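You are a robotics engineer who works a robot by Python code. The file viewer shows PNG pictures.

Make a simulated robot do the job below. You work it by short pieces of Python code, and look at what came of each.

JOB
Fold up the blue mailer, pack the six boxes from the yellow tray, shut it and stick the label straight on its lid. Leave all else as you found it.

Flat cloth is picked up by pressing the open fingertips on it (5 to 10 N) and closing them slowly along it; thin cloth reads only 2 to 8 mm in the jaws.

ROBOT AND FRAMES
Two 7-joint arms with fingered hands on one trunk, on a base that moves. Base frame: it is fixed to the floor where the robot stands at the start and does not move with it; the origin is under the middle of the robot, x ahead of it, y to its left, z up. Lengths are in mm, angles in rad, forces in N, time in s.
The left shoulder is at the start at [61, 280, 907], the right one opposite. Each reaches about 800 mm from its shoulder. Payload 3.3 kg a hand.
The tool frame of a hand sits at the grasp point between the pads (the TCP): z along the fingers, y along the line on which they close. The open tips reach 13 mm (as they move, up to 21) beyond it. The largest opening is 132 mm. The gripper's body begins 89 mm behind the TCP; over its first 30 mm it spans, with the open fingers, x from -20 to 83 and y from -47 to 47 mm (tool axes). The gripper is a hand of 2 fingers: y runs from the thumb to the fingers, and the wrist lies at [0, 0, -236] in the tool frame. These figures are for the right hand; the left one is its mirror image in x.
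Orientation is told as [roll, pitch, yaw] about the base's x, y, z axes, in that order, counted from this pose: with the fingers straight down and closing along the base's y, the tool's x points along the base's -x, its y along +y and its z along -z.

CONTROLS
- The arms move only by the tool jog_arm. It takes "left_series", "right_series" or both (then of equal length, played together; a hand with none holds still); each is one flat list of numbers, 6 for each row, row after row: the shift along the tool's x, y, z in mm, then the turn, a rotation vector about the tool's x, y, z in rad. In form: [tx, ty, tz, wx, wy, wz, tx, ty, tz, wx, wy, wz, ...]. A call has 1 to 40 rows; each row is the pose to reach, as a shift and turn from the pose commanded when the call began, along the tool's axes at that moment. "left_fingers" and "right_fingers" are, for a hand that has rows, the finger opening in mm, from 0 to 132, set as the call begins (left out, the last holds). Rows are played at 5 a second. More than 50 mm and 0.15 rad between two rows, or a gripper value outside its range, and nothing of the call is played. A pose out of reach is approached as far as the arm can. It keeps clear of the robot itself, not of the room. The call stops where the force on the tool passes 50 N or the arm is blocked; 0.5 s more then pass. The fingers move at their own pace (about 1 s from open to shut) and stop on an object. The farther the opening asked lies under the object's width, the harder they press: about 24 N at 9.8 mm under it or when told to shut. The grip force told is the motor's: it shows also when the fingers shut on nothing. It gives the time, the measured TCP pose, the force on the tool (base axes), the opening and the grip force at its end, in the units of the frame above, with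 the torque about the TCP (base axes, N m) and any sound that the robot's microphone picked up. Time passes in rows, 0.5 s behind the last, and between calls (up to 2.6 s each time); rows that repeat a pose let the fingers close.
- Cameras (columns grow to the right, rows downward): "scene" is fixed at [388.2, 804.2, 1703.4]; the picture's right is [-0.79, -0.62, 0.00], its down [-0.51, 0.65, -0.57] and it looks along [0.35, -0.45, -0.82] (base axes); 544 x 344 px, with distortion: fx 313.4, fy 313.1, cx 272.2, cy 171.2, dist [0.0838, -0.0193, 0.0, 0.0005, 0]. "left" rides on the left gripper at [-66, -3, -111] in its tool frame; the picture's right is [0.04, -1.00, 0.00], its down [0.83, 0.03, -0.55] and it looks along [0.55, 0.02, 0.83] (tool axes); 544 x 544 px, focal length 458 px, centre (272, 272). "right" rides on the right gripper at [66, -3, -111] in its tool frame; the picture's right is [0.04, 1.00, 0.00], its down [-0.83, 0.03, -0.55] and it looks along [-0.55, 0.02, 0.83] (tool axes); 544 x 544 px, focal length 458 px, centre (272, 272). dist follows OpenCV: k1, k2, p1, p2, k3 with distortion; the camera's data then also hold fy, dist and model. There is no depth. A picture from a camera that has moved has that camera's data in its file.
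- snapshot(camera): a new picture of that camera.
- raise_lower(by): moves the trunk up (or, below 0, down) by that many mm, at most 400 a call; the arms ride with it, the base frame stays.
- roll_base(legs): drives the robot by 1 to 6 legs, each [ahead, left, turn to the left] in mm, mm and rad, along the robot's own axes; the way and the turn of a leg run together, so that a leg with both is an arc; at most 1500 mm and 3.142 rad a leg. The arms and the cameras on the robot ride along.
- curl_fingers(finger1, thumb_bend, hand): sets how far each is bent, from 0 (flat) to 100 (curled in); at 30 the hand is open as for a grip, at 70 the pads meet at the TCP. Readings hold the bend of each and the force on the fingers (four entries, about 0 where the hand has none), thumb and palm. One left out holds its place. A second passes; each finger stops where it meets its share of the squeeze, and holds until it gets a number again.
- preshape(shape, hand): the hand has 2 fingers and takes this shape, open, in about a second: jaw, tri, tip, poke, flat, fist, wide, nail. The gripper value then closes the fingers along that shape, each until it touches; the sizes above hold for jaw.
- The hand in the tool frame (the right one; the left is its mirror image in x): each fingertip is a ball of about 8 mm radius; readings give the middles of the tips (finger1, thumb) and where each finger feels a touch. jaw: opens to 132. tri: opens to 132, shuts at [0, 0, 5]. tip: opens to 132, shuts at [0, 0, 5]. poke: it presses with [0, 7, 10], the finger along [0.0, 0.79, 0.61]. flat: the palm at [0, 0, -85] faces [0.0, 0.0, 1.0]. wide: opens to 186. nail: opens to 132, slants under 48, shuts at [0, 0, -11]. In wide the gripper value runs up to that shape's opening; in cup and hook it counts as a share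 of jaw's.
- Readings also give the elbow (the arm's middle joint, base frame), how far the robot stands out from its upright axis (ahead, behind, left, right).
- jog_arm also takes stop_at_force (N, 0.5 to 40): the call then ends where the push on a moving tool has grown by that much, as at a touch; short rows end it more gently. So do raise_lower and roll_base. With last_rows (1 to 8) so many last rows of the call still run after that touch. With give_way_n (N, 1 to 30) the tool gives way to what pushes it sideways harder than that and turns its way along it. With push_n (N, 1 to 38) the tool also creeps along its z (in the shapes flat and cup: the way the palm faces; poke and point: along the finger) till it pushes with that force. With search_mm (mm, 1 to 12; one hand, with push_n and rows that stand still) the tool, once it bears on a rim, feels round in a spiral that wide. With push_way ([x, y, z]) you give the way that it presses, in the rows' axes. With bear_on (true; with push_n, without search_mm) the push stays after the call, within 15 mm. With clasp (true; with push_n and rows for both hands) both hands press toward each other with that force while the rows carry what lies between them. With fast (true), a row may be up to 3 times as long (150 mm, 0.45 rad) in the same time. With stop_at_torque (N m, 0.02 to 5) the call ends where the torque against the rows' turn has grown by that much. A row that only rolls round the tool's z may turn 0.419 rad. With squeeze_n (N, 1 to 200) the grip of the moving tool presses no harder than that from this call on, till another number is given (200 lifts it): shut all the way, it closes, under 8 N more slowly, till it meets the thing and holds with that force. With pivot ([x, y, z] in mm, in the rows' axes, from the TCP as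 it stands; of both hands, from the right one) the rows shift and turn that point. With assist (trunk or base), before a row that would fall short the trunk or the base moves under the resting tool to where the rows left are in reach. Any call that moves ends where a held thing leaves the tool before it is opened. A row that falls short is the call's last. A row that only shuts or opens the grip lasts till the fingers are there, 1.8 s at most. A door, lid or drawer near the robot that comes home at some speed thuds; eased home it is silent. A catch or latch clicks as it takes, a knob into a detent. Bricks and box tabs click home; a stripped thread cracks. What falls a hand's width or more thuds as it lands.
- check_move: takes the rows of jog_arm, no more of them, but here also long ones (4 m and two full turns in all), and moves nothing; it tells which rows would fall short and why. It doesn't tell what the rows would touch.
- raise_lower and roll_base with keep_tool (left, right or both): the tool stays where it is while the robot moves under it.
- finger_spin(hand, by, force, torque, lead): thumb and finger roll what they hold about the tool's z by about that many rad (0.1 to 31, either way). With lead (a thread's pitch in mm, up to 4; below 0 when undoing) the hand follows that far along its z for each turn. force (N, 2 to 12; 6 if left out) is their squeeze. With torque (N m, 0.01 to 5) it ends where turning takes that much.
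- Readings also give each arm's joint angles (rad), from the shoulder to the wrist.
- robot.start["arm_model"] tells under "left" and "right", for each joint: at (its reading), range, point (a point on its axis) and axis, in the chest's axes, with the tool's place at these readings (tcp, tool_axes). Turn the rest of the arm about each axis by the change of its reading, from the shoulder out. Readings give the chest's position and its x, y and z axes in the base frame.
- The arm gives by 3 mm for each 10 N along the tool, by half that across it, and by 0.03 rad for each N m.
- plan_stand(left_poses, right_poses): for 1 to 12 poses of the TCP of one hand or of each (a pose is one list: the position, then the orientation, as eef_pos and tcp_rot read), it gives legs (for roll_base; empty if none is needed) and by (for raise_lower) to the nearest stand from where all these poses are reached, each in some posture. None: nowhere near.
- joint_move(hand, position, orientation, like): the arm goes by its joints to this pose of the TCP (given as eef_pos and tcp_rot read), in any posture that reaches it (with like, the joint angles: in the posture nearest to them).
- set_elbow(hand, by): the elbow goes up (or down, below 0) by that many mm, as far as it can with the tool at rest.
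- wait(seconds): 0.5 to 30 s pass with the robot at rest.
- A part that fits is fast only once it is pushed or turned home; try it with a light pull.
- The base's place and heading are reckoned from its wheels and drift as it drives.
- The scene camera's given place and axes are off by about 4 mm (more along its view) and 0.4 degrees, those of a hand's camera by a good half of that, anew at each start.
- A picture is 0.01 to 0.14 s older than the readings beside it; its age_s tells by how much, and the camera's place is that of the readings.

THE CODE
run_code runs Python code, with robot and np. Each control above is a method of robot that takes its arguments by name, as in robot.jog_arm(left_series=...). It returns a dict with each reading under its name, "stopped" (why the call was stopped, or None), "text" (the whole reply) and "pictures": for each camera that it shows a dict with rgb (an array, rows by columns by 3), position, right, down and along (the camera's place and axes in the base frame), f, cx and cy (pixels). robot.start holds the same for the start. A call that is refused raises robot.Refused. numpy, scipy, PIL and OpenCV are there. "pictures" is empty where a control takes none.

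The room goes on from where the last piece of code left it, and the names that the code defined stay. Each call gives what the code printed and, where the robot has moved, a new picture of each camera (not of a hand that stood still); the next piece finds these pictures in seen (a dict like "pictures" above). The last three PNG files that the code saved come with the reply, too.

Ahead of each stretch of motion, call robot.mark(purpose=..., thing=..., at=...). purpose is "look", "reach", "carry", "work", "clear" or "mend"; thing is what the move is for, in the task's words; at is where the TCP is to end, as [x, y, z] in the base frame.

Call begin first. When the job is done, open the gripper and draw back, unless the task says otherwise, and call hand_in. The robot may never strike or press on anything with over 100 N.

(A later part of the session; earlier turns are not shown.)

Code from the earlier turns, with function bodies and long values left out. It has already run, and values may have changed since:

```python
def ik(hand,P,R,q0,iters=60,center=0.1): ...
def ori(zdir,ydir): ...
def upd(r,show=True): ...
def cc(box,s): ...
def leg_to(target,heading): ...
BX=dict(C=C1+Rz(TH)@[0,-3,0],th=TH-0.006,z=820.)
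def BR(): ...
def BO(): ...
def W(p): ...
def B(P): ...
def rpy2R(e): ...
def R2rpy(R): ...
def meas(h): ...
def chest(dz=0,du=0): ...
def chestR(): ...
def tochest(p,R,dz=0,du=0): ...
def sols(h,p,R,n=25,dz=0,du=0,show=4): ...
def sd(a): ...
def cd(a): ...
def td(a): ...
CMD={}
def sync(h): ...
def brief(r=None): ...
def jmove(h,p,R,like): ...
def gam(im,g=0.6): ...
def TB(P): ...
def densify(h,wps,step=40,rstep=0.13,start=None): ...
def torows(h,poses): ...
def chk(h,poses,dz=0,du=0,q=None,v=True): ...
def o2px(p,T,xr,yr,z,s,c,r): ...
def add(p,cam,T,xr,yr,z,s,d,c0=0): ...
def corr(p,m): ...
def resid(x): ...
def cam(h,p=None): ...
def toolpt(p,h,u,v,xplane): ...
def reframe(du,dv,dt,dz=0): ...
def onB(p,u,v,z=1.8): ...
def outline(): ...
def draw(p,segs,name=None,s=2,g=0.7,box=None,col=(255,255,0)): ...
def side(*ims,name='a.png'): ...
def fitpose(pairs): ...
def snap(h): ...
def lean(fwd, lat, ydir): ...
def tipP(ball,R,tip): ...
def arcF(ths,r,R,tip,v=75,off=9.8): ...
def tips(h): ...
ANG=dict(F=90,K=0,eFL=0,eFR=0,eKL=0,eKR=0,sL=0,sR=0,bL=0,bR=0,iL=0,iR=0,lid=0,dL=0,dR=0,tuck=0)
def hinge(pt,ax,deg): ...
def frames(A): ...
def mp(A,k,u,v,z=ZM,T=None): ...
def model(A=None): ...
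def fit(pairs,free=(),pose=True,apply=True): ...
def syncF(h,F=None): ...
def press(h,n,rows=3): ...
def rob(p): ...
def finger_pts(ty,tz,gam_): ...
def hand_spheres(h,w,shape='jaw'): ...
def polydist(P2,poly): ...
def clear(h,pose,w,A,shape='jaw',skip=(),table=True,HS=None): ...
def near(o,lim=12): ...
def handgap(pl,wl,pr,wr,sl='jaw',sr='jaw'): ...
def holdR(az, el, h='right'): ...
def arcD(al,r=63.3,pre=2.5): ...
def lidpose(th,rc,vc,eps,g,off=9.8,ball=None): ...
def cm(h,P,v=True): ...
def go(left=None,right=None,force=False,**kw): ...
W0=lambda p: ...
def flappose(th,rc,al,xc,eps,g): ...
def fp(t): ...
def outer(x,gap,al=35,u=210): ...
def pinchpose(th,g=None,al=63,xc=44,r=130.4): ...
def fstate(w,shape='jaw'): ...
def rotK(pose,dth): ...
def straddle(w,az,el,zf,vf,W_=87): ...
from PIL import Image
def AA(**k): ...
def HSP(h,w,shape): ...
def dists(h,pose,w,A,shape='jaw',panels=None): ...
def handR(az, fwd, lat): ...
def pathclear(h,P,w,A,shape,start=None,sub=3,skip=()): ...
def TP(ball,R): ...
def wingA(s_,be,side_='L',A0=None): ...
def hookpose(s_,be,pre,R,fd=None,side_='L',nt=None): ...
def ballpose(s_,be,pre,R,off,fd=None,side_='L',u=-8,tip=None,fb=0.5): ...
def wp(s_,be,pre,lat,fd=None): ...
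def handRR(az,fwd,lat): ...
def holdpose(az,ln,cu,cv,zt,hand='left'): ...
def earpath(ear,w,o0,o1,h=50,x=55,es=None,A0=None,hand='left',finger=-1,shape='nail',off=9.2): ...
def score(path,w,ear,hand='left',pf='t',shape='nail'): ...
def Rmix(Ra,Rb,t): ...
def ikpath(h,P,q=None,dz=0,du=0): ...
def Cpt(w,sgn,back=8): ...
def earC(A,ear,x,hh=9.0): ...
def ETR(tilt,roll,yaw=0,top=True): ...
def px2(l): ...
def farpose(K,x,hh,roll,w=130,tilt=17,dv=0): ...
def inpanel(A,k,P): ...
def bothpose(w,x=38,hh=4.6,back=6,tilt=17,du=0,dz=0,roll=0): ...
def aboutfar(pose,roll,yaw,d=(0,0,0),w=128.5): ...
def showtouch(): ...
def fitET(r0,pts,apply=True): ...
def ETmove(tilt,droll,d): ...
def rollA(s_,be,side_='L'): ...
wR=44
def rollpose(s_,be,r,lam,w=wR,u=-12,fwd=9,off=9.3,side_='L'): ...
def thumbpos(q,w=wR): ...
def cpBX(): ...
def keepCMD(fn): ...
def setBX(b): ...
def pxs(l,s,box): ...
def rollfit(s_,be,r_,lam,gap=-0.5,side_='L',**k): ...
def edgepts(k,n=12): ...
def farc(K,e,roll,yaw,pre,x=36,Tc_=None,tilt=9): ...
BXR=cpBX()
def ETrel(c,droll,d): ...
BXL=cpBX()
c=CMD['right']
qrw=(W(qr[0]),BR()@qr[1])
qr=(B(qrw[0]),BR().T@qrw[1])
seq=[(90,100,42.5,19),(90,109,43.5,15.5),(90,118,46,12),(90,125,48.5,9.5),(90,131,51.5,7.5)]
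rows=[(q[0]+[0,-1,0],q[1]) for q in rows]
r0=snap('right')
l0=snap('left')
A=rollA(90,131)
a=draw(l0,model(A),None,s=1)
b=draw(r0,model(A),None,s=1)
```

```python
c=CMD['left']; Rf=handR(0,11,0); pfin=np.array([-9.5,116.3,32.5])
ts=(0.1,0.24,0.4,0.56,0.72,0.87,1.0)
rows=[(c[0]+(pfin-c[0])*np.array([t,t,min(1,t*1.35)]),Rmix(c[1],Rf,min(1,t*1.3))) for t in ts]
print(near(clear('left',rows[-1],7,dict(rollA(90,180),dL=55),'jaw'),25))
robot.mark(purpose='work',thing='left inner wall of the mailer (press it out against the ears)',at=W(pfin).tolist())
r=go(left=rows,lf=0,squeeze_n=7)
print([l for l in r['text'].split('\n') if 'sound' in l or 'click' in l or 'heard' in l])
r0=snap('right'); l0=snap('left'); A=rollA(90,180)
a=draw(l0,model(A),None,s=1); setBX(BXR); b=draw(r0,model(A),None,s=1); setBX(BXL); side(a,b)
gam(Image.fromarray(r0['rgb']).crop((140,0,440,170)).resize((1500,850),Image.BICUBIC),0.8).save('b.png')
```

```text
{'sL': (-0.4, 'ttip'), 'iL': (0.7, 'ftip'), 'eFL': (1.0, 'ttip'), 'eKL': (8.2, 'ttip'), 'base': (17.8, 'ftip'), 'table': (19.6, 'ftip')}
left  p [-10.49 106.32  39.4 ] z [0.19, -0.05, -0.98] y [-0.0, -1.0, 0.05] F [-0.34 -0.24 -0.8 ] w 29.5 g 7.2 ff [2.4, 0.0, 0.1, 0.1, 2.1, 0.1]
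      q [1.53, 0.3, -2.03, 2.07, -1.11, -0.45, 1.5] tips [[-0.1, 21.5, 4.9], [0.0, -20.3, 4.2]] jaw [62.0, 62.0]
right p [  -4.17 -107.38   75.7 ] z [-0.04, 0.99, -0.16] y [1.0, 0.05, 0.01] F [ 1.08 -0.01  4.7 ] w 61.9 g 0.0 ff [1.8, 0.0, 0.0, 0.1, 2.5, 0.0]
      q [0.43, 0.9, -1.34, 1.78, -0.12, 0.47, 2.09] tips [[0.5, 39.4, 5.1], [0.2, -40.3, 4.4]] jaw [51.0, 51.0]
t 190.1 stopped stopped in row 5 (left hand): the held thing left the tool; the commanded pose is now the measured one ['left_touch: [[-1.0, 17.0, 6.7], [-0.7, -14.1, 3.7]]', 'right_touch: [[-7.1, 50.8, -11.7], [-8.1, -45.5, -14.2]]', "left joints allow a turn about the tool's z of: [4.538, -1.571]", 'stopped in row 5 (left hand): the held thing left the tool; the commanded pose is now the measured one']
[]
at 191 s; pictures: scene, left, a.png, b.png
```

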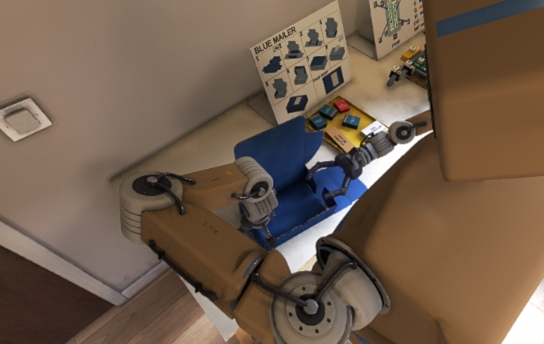

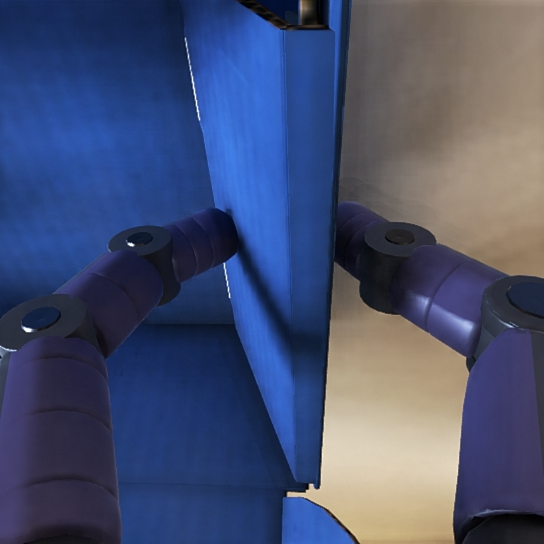

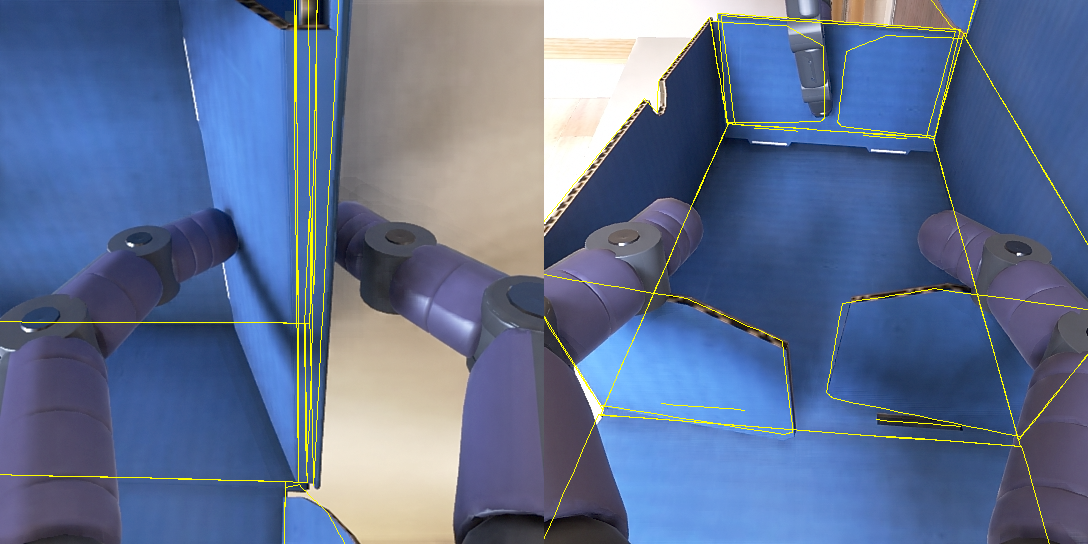

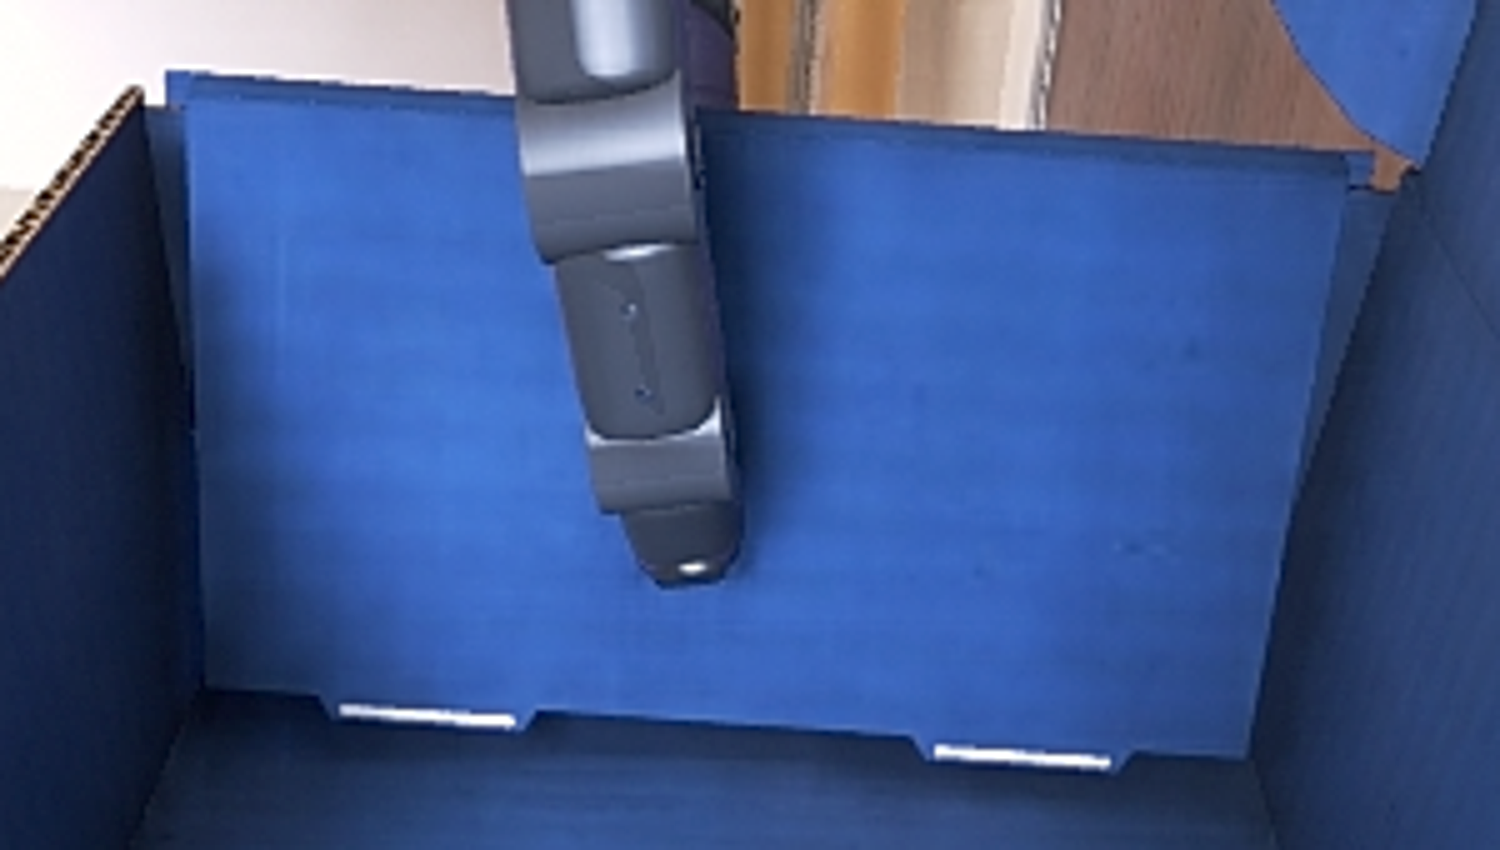

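```python
sync('left'); sync('right')
c=CMD['left']; pfin=np.array([-9.8,116.0,33.5])
ts=(0.2,0.45,0.7,0.88,1.0,1.0)
rows=[(c[0]+(pfin-c[0])*t,Rmix(c[1],Rf,t)) for t in ts]
r=go(left=rows,lf=0,squeeze_n=14)
def heard(r): return [l for l in r['text'].split('\n') if any(k in l.lower() for k in ('sound','click','heard','thud','crack','microph'))]
print(heard(r))
r0=snap('right'); l0=snap('left'); A=rollA(90,180)
a=draw(l0,model(A),None,s=1); setBX(BXR); b=draw(r0,model(A),None,s=1); setBX(BXL); side(a,b)
gam(Image.fromarray(r0['rgb']).crop((140,0,440,170)).resize((1500,850),Image.BICUBIC),0.8).save('b.png')
```

```text
left  p [-10.91 112.06  36.3 ] z [0.19, -0.01, -0.98] y [-0.0, -1.0, 0.01] F [-1.41 -5.17  7.8 ] w 21.4 g 14.2 ff [16.8, 0.0, 0.1, 0.0, 9.9, 0.1]
      q [1.53, 0.27, -2.04, 2.05, -1.14, -0.45, 1.53] tips [[0.3, 18.7, 4.2], [0.5, -15.3, 4.3]] jaw [64.0, 65.0]
right p [  -3.92 -106.64   75.5 ] z [-0.05, 0.99, -0.16] y [1.0, 0.05, 0.0] F [-0.56 -0.22  4.3 ] w 62.9 g 1.0 ff [1.8, 0.1, 0.1, 0.0, 2.6, 0.0]
      q [0.43, 0.89, -1.34, 1.78, -0.12, 0.47, 2.1] tips [[0.5, 39.4, 5.1], [0.2, -40.3, 4.4]] jaw [51.0, 51.0]
t 192.1 stopped None ['left_touch: [[0.1, 13.8, 4.7], [0.2, -8.3, 4.4]]', 'right_touch: [[-7.0, 51.2, -11.9], [-8.4, -46.1, -14.5]]', "left joints allow a turn about the tool's z of: [4.712, -1.571]"]
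[]
at 192 s; pictures: scene, left, a.png, b.png
```

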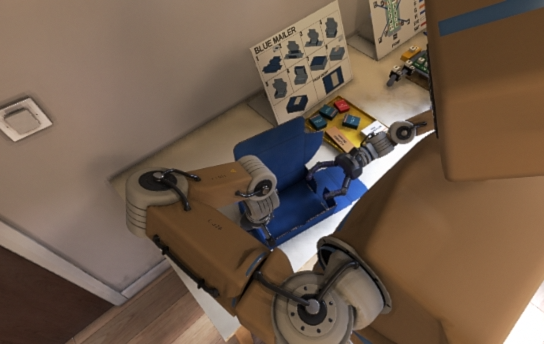

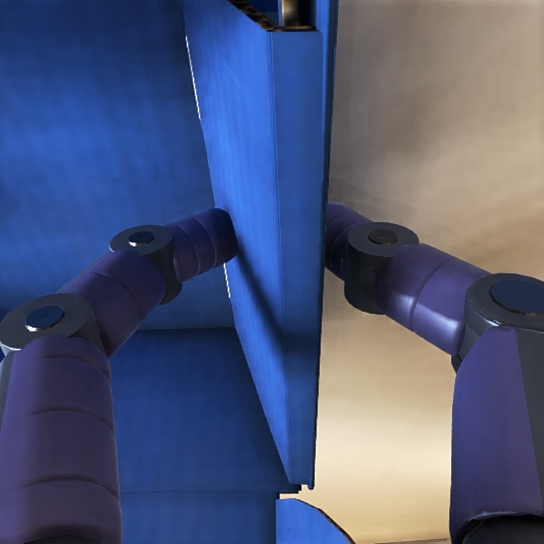

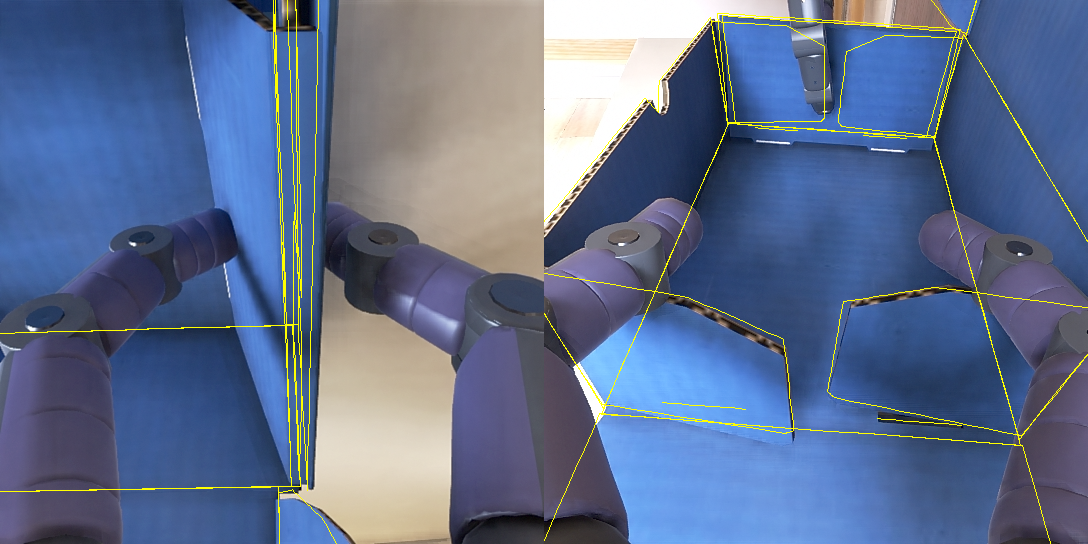

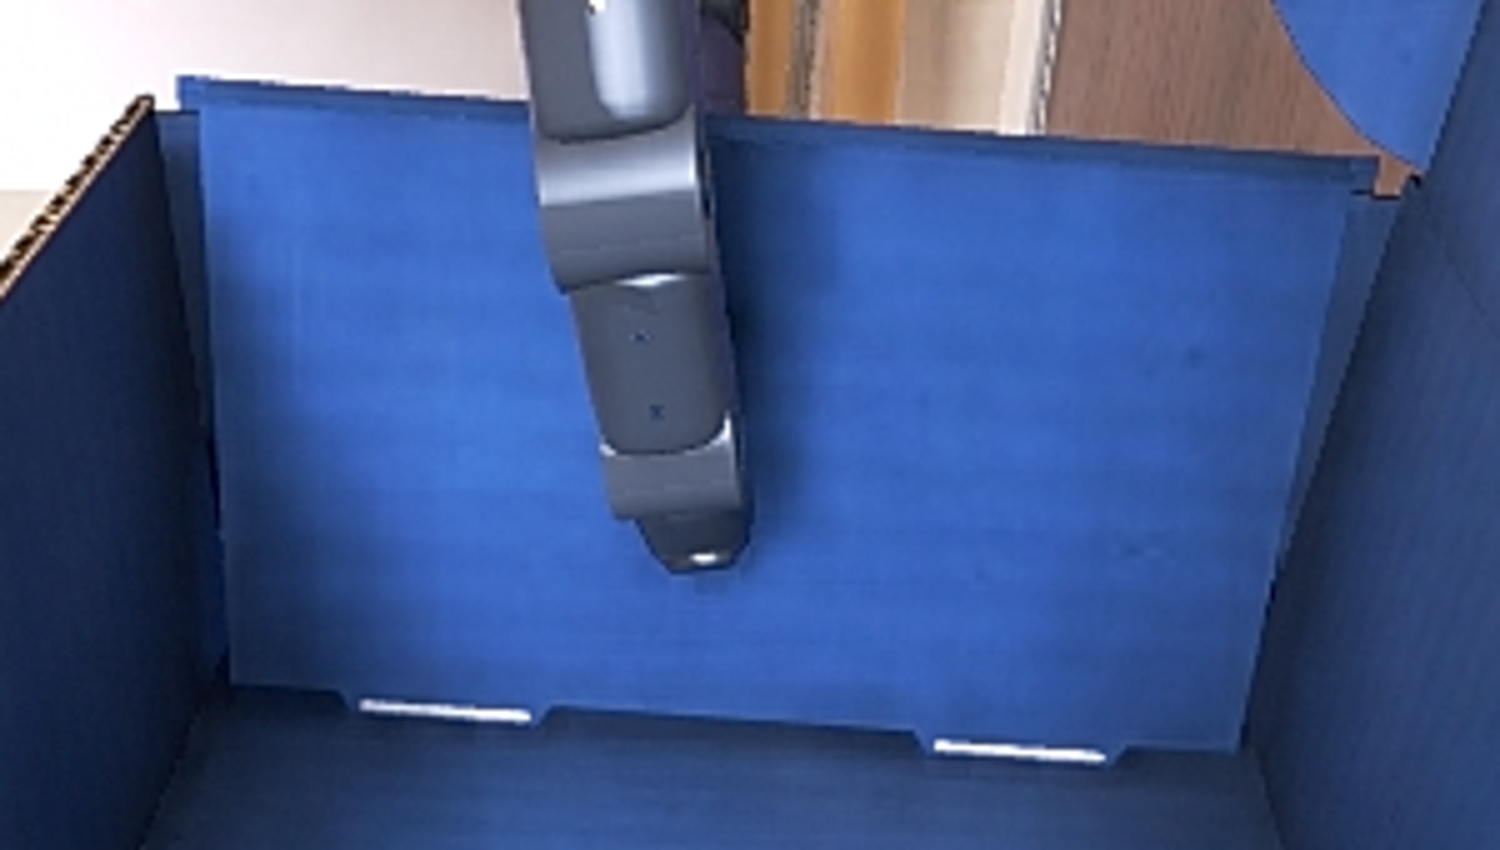

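```python
def pinchL(v,z,lam,u=-9.8):
    R=handR(0,11,-lam); return (np.array([u+0.95,v,z-5])-R@np.array([0,0,5.]),R)
rows=[pinchL(113.5,37,3),pinchL(114,38,7),pinchL(115,38.5,11),pinchL(115.5,38.5,12),pinchL(115.5,38.5,12)]
r=go(left=rows,lf=0,squeeze_n=200)
print(heard(r))
r0=snap('right'); l0=snap('left'); A=rollA(90,180)
a=draw(l0,model(A),None,s=1); setBX(BXR); b=draw(r0,model(A),None,s=1); setBX(BXL); side(a,b)
gam(Image.fromarray(r0['rgb']).crop((140,0,440,170)).resize((1500,850),Image.BICUBIC),0.8).save('b.png')
```

```text
left  p [ -9.9  118.25  37.1 ] z [0.18, -0.2, -0.96] y [-0.04, -0.98, 0.2] F [ 0.2  -0.24  0.  ] w 12.8 g 10.9 ff [6.6, 0.1, 0.0, 0.1, 7.2, 0.1]
      q [1.49, 0.53, -2.01, 2.09, -0.91, -0.43, 1.2] tips [[0.2, 10.7, 3.5], [-0.5, -9.7, 2.8]] jaw [69.0, 67.0]
right p [  -5.42 -105.83   76.3 ] z [-0.04, 0.99, -0.16] y [1.0, 0.04, 0.01] F [-0.38 -0.68  4.5 ] w 64.2 g 0.5 ff [2.5, 0.1, 0.1, 0.0, 2.2, 0.0]
      q [0.43, 0.89, -1.34, 1.78, -0.12, 0.47, 2.09] tips [[0.4, 39.5, 4.5], [-0.4, -40.6, 5.6]] jaw [50.0, 51.0]
t 194.4 stopped None ['left_touch: [[0.0, 6.5, 1.8], [-0.1, -4.4, 3.9]]', 'right_touch: [[-6.6, 51.7, -12.1], [-8.6, -45.4, -15.1]]', "left joints allow a turn about the tool's z of: [4.363, -1.92]"]
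[]
at 194 s; pictures: scene, left, a.png, b.png
```

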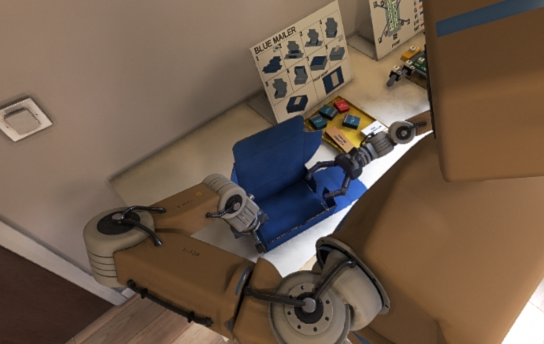

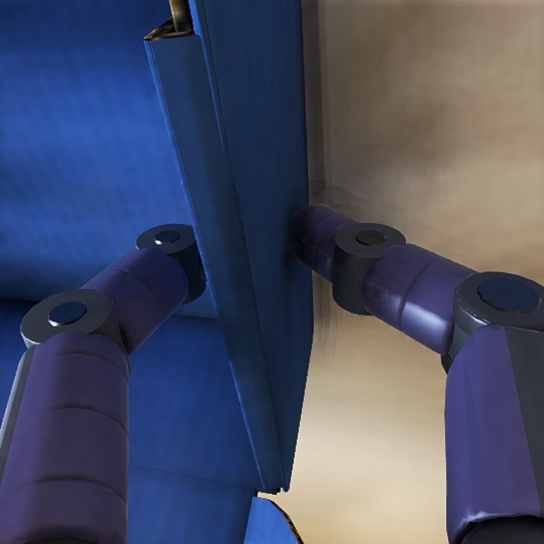

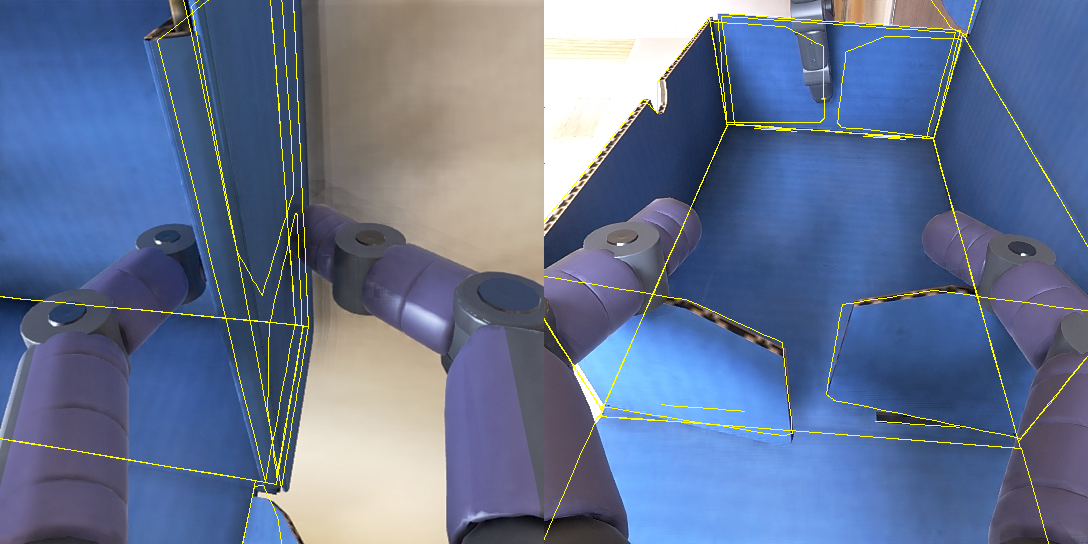

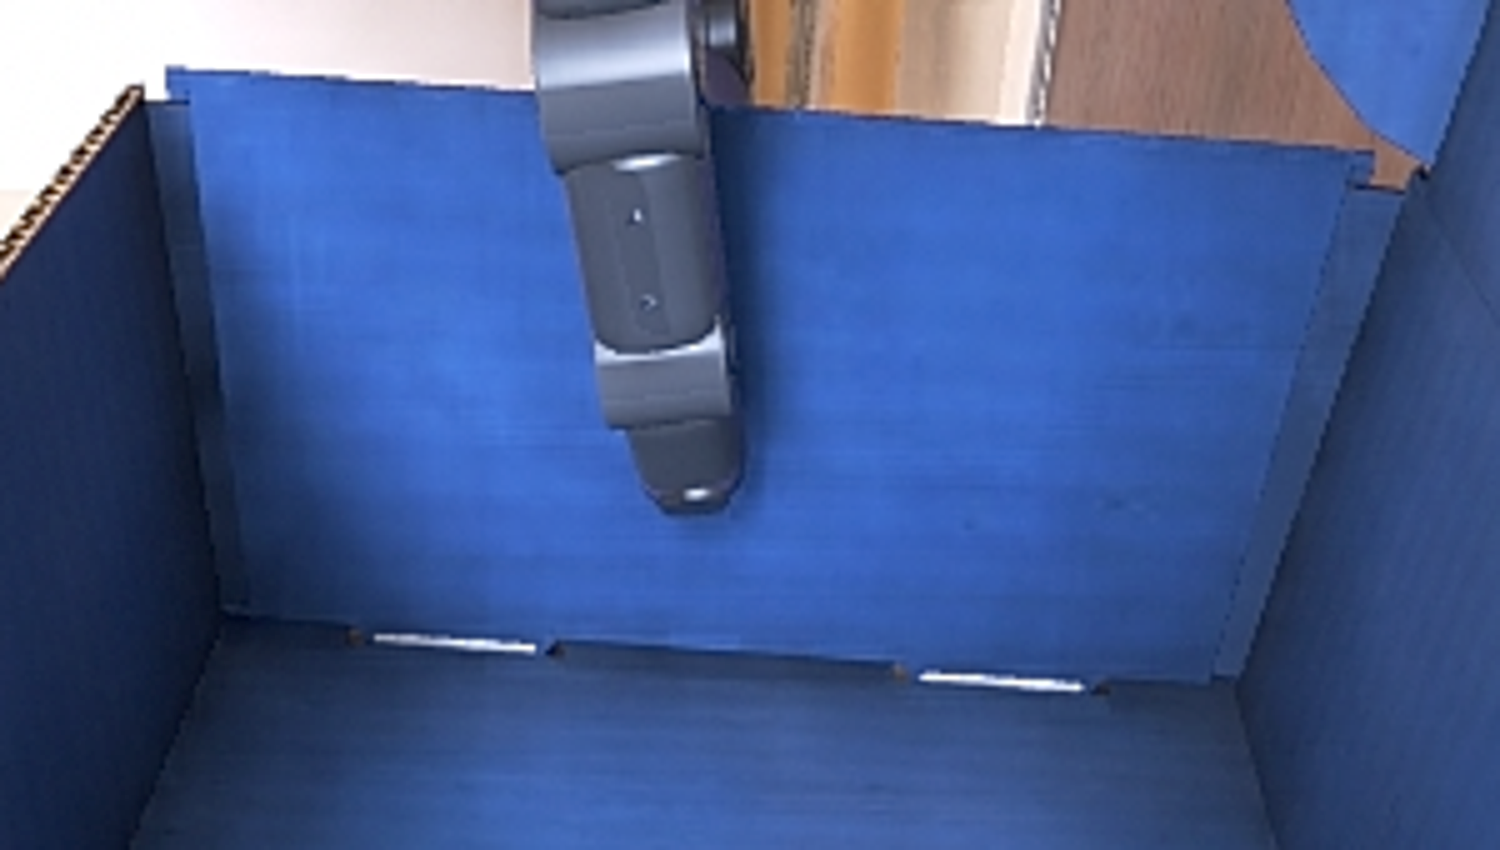

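```python
rows=[pinchL(116.3,38,12),pinchL(116.5,37.5,6),pinchL(116.5,36.5,0),pinchL(116.5,35,-5),pinchL(116.5,34.5,-7),pinchL(116.5,34.5,-7)]
print(near(clear('left',rows[-1],7,dict(rollA(90,180),dL=55),'jaw'),25))
robot.mark(purpose='work',thing='left inner wall of the mailer (tabs into their slots)',at=W(rows[-1][0]).tolist())
r=go(left=rows)
print(heard(r)); print(r['text'][-700:])
r0=snap('right'); l0=snap('left'); A=rollA(90,180)
gam(Image.fromarray(l0['rgb']).resize((1088,1088),Image.BICUBIC),0.6).save('a.png')
gam(Image.fromarray(r0['rgb']).crop((140,0,440,170)).resize((1500,850),Image.BICUBIC),0.8).save('b.png')
```

```text
{'sL': (-0.3, 'ttip'), 'iL': (0.4, 'ftip'), 'eFL': (1.1, 'ttip'), 'eKL': (8.8, 'ttip'), 'base': (18.3, 'ftip'), 'table': (20.1, 'ftip')}
left  p [-10.23 116.08  35.6 ] z [0.19, 0.12, -0.97] y [0.02, -0.99, -0.12] F [-1.99 -0.13  5.6 ] w 11.7 g 23.4 ff [21.1, 0.0, 0.0, 0.0, 20.8, 0.0]
      q [1.56, 0.1, -2.09, 1.99, -1.25, -0.41, 1.69] tips [[0.5, 9.3, 2.0], [-0.5, -9.7, 2.8]] jaw [70.0, 68.0]
right p [  -5.52 -106.4    76.2 ] z [-0.04, 0.99, -0.16] y [1.0, 0.04, 0.01] F [ 0.48 -0.67  5.  ] w 64.7 g 0.7 ff [2.7, 0.0, 0.0, 0.1, 2.2, 0.0]
      q [0.43, 0.89, -1.34, 1.77, -0.12, 0.47, 2.09] tips [[0.4, 39.5, 4.5], [-0.4, -40.6, 5.6]] jaw [50.0, 51.0]
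t 195.9 stopped None ['left_touch: [[0.3, 4.9, 2.4], [-0.5, -4.6, 2.7]]', 'right_touch: [[-6.6, 52.5, -12.3], [-8.7, -45.8, -14.4]]', "left joints allow a turn about the tool's z of: [4.712, -1.396]"]
[]
.02, -0.02]
right_gripper_width: 64.7
right_grip_force: 0.7
right_shape: jaw
right_bend: [50.0, 51.0]
right_finger forces: [2.7, 0.0, 0.0, 0.1, 2.2, 0.0]
right_fingertips: [[0.4, 39.5, 4.5], [-0.4, -40.6, 5.6]]
right_touch: [[-6.6, 52.5, -12.3], [-8.7, -45.8, -14.4]]
right_joint angles: [0.428, 0.89, -1.34, 1.773, -0.119, 0.473, 2.091]
right_elbow: [352.8, -54.7, 1088.3]
left joints allow a turn about the tool's z of: [4.712, -1.396]
trunk travel left (down, up): [-552.0, 209.0]
robot x, y, heading: [323.6, 447.4, -0.17]
stands out: [378.0, 308.0, 355.0, 560.0]
chest position: [329.5, 442.9, 1271.6]
chest axes: [[0.9852, -0.1707, -0.0123], [0.1708, 0.9853, 0.0012], [0.0119, -0.0033, 0.9999]]
at 196 s; pictures: scene, left, a.png, b.png
```

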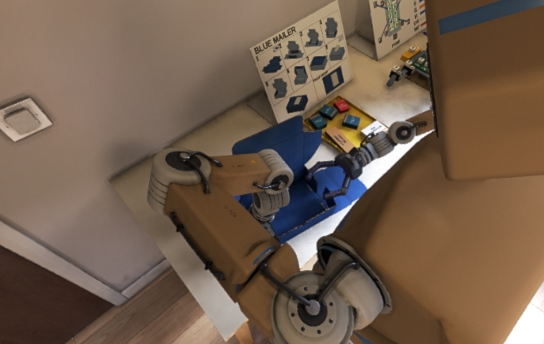

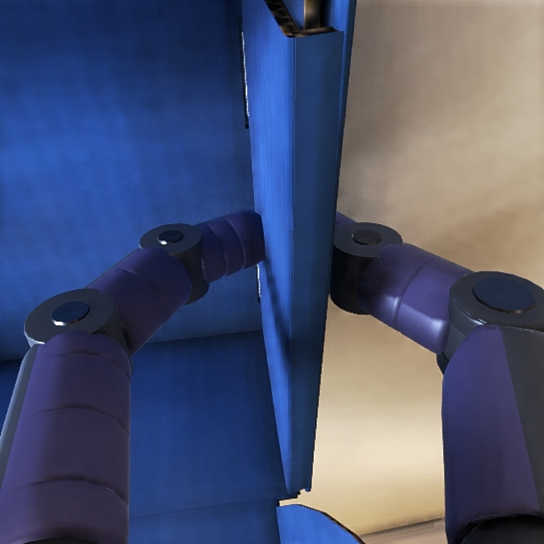

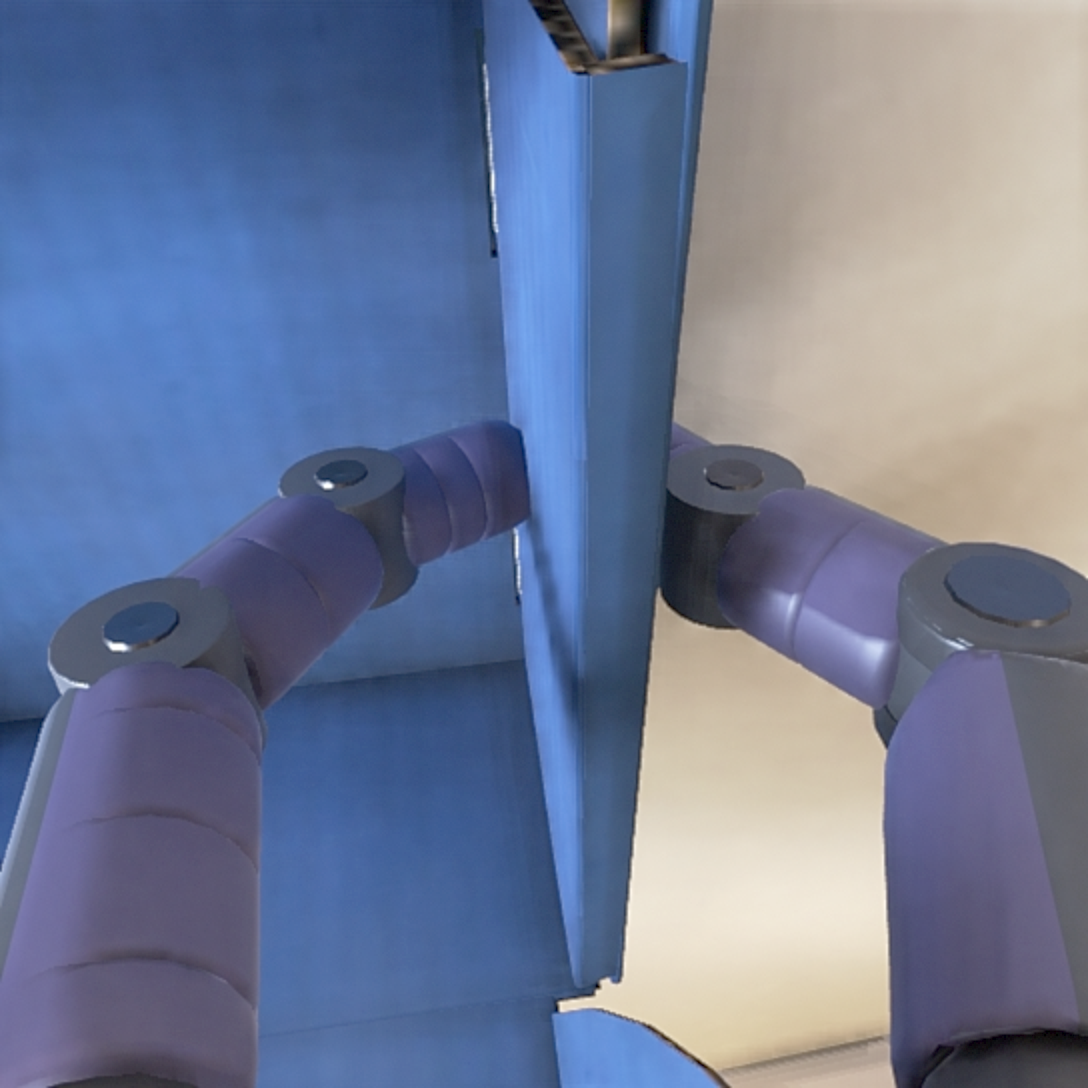

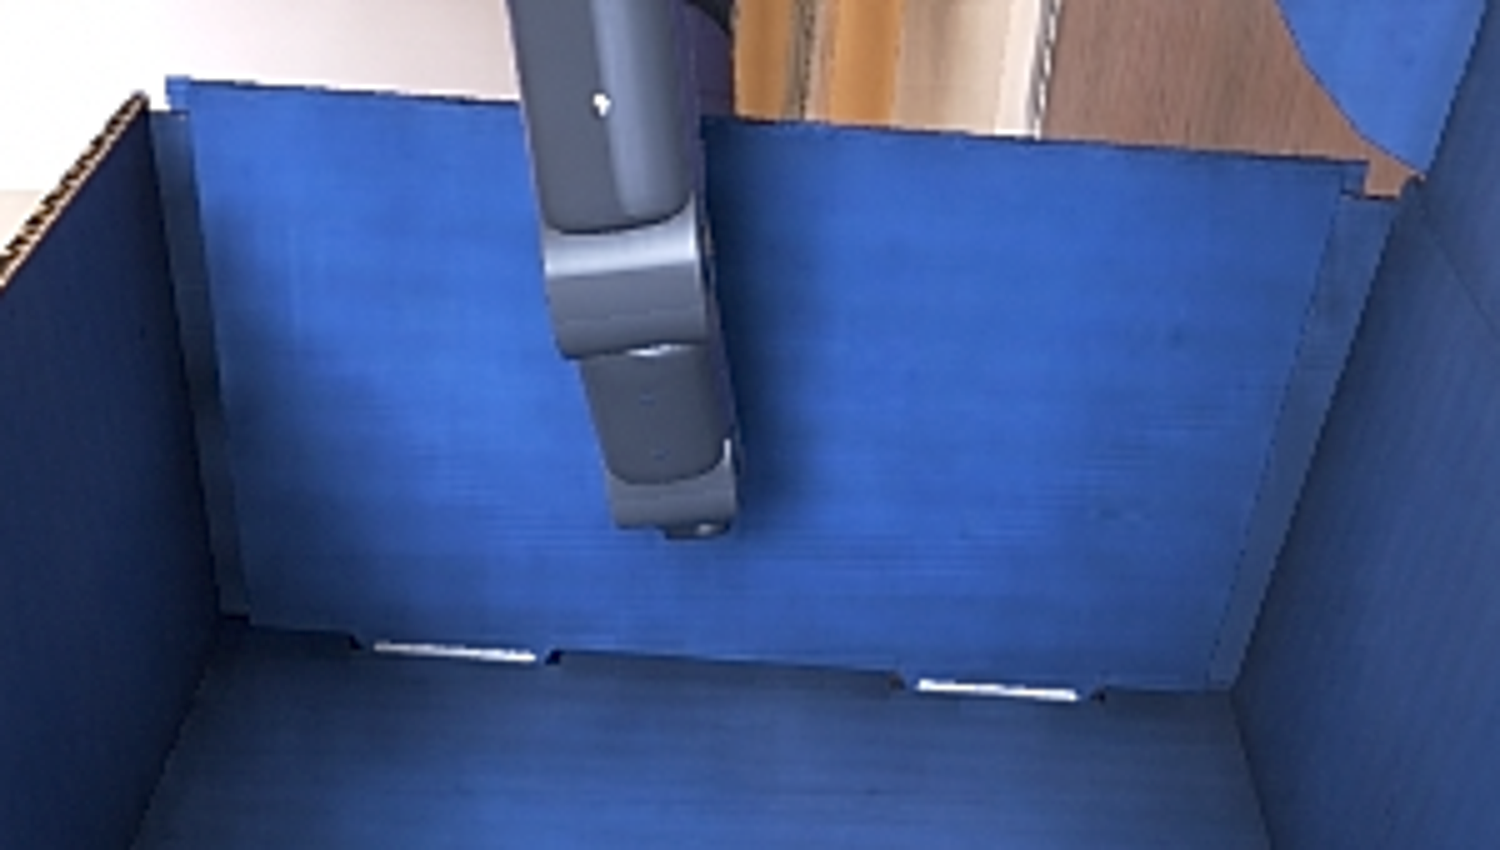

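```python
rows=[pinchL(116.3,33.3,-10),pinchL(116.2,32,-14),pinchL(116.2,30.8,-17),pinchL(116.2,30.2,-18)]
print(near(clear('left',rows[-1],7,dict(rollA(90,180),dL=55),'jaw'),25))
r=go(left=rows)
print(heard(r)); print([k for k in r.keys()])
r0=snap('right'); l0=snap('left'); A=rollA(90,180)
gam(Image.fromarray(l0['rgb']).crop((170,0,400,300)).resize((1150,1500),Image.BICUBIC),0.6).save('a.png')
gam(Image.fromarray(r0['rgb']).crop((190,100,390,160)).resize((1600,480),Image.BICUBIC),0.7).save('b.png')
```

```text
{'sL': (-1.1, 'ttip'), 'iL': (0.2, 'ftip'), 'eFL': (0.3, 'ttip'), 'eKL': (8.7, 'ttip'), 'base': (11.9, 'ftip'), 'table': (13.7, 'ftip')}
left  p [ -9.75 114.02  35.1 ] z [0.18, 0.3, -0.94] y [0.05, -0.95, -0.3] F [-2.67 -1.69 14.9 ] w 12.2 g 23.7 ff [25.8, 0.0, 0.0, 0.0, 24.3, 0.0]
      q [1.61, -0.16, -2.2, 1.87, -1.3, -0.26, 1.86] tips [[-0.2, 7.7, 0.7], [0.4, -10.5, 3.7]] jaw [71.0, 67.0]
right p [  -5.26 -107.05   76.1 ] z [-0.05, 0.99, -0.16] y [1.0, 0.05, 0.01] F [ 0.05 -0.41  5.6 ] w 64.7 g 0.3 ff [2.5, 0.1, 0.1, 0.1, 2.0, 0.1]
      q [0.43, 0.89, -1.34, 1.78, -0.12, 0.47, 2.09] tips [[0.4, 39.5, 4.5], [-0.4, -40.6, 5.6]] jaw [50.0, 51.0]
t 197.0 stopped None ['left_touch: [[-1.0, 4.1, 6.0], [0.3, -7.8, 2.0]]', 'right_touch: [[-6.8, 51.4, -11.8], [-7.7, -45.7, -15.3]]', "left joints allow a turn about the tool's z of: [1.92, -1.222]", 'heard: click, click']
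['heard: click, click']
['stopped', 'text', 'time_s', 'left_eef_pos', 'left_tcp_rot', 'left_force', 'left_moment', 'left_gripper_width', 'left_grip_force', 'left_shape', 'left_bend', 'left_finger forces', 'left_fingertips', 'left_touch', 'left_joint angles', 'left_elbow', 'right_eef_pos', 'right_tcp_rot', 'right_force', 'right_moment', 'right_gripper_width', 'right_grip_force', 'right_shape', 'right_bend', 'right_finger forces', 'right_fingertips', 'right_touch', 'right_joint angles', 'right_elbow', "left joints allow a turn about the tool's z of", 'trunk travel left (down, up)', 'robot x, y, heading', 'stands out', 'chest position', 'chest axes', 'heard', 'pictures']
at 197 s; pictures: scene, left, a.png, b.png
```

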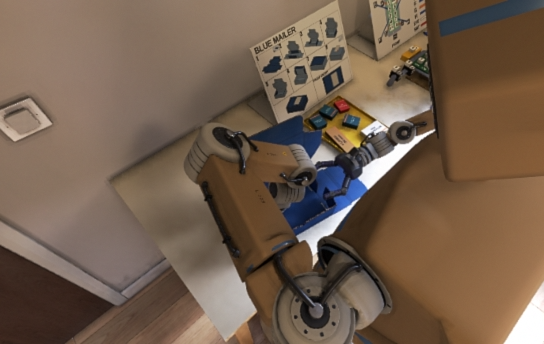

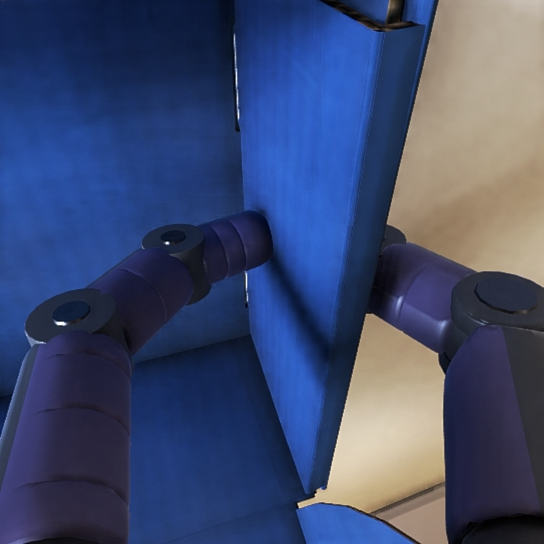

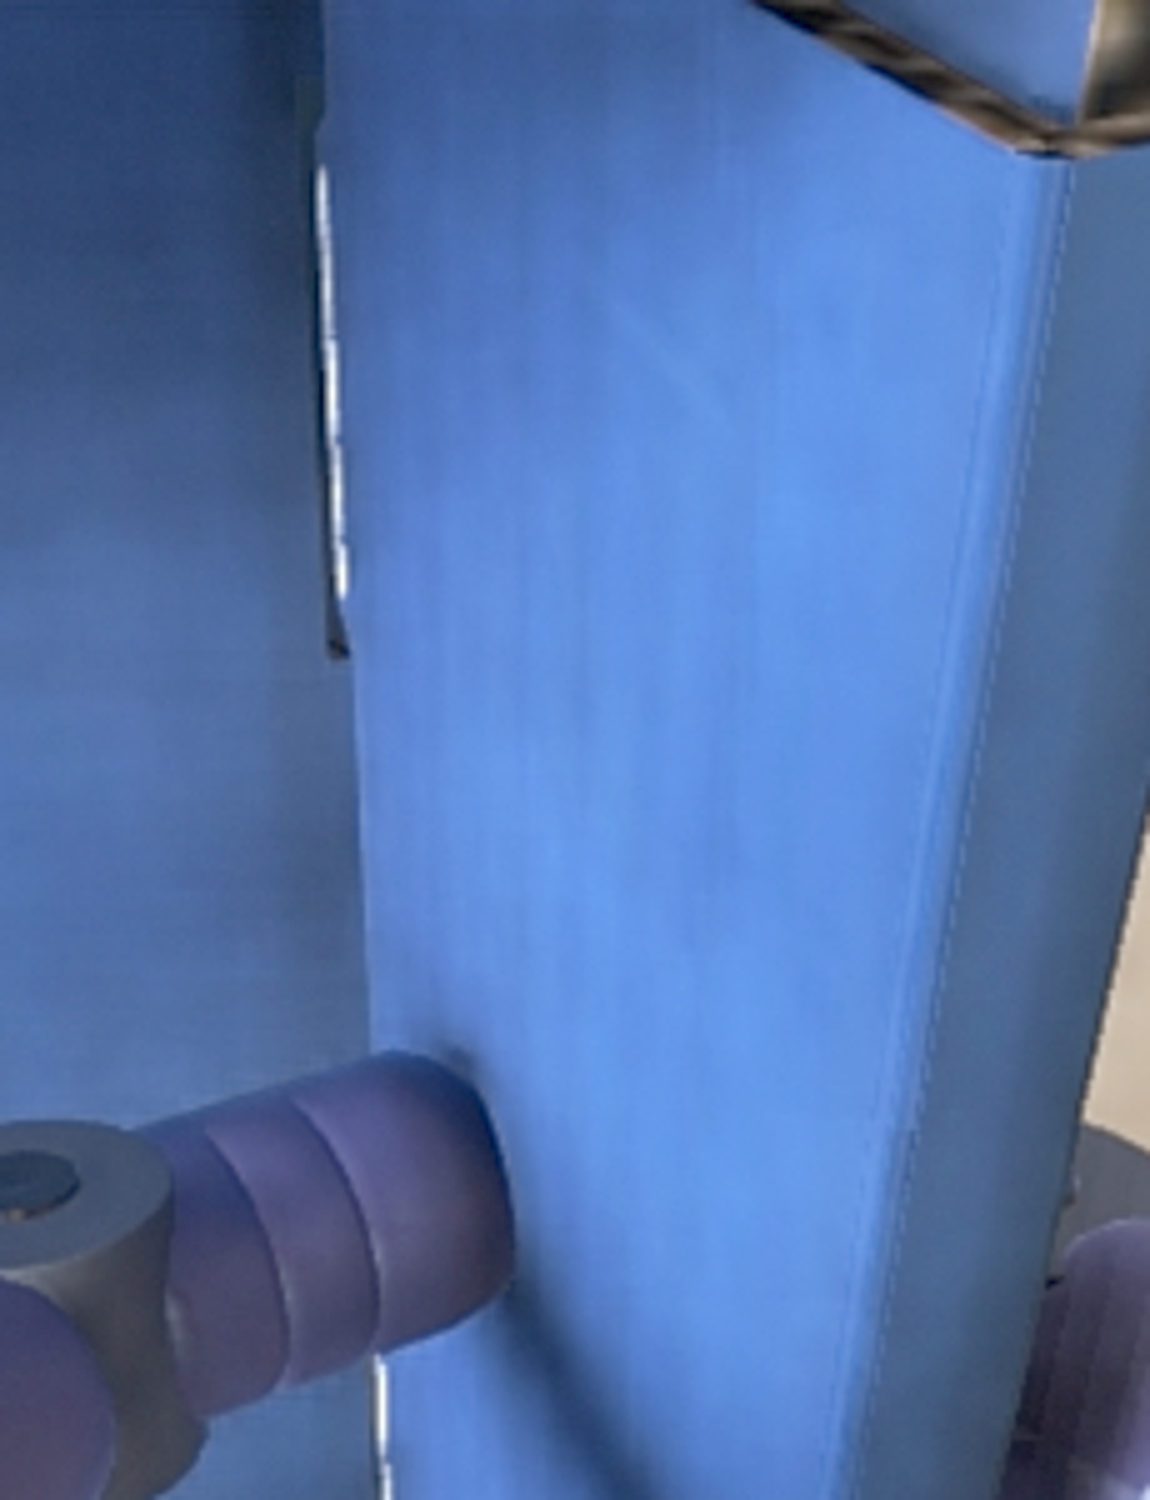

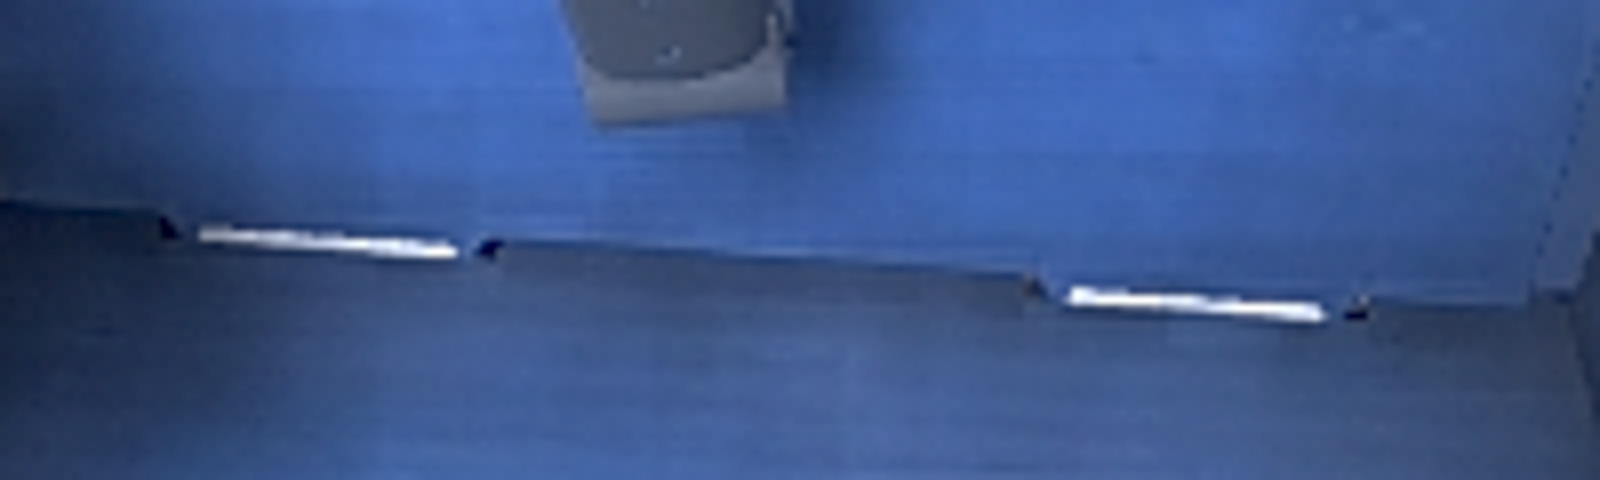

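```python
ANG.update(sL=90,bL=90,iL=90,eKL=90,eFL=90,dL=56,K=86,F=86,eKR=98,eFR=82)
setBX(BXR); print(BX, [ (nm,W(np.array(p))[:2],rob(W(np.array(p))) if False else None) for nm,p in (('wingback',(70,-270.5,0)),('wingfront',(-70,-270.5,0)))])
RhR=handRR(0,0,-3.5)
thumb=np.array([0,-30.2,-11.3])
syncF('right'); c=CMD['right']; print(c[0])
for u in (-8,5,14):
    tgt=(TP([u,-282,8],RhR),RhR)
    P=densify('right',[(c[0]+[0,-6,16],c[1]),(c[0]+[4,-40,30],Rmix(c[1],RhR,0.12)),(np.array([u,-215,100]),Rmix(c[1],RhR,0.6)),(np.array([u,-248,60]),RhR),tgt],rstep=0.148,step=48)
    m,e,Q=ikpath('right',P); print(u,len(P),m,e,Q[-1],pathclear('right',P[1:],65,ANG,'jaw',start=P[0],skip=('table','iR')),cm('right',P))
s1=snap('scene'); draw(s1,model(),'s.png',s=6,box=(220,70,440,260),g=0.7)
```

```text
{'C': array([624.16, 420.62,   0.  ]), 'th': np.float64(-0.37307149433244563), 'z': 821.7} [('wingback', array([590.75, 143.21]), None), ('wingfront', array([460.38, 194.24]), None)]
[  -4.08 -102.3    75.23]
check right : every row is in reach
-8 18 0.19 0.0 [ 1.32  0.59 -1.98  2.15 -1.15 -0.48  1.68] (4.5, ('sR', 'fdist', 16)) True
check right : every row is in reach
5 18 0.23 0.0 [ 1.33  0.61 -1.96  2.11 -1.14 -0.45  1.63] (4.5, ('sR', 'fdist', 16)) True
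check right : every row is in reach
14 18 0.24 0.0 [ 1.33  0.61 -1.95  2.08 -1.14 -0.43  1.6 ] (4.5, ('sR', 'fdist', 16)) True
at 197 s; pictures: scene, s.png
```

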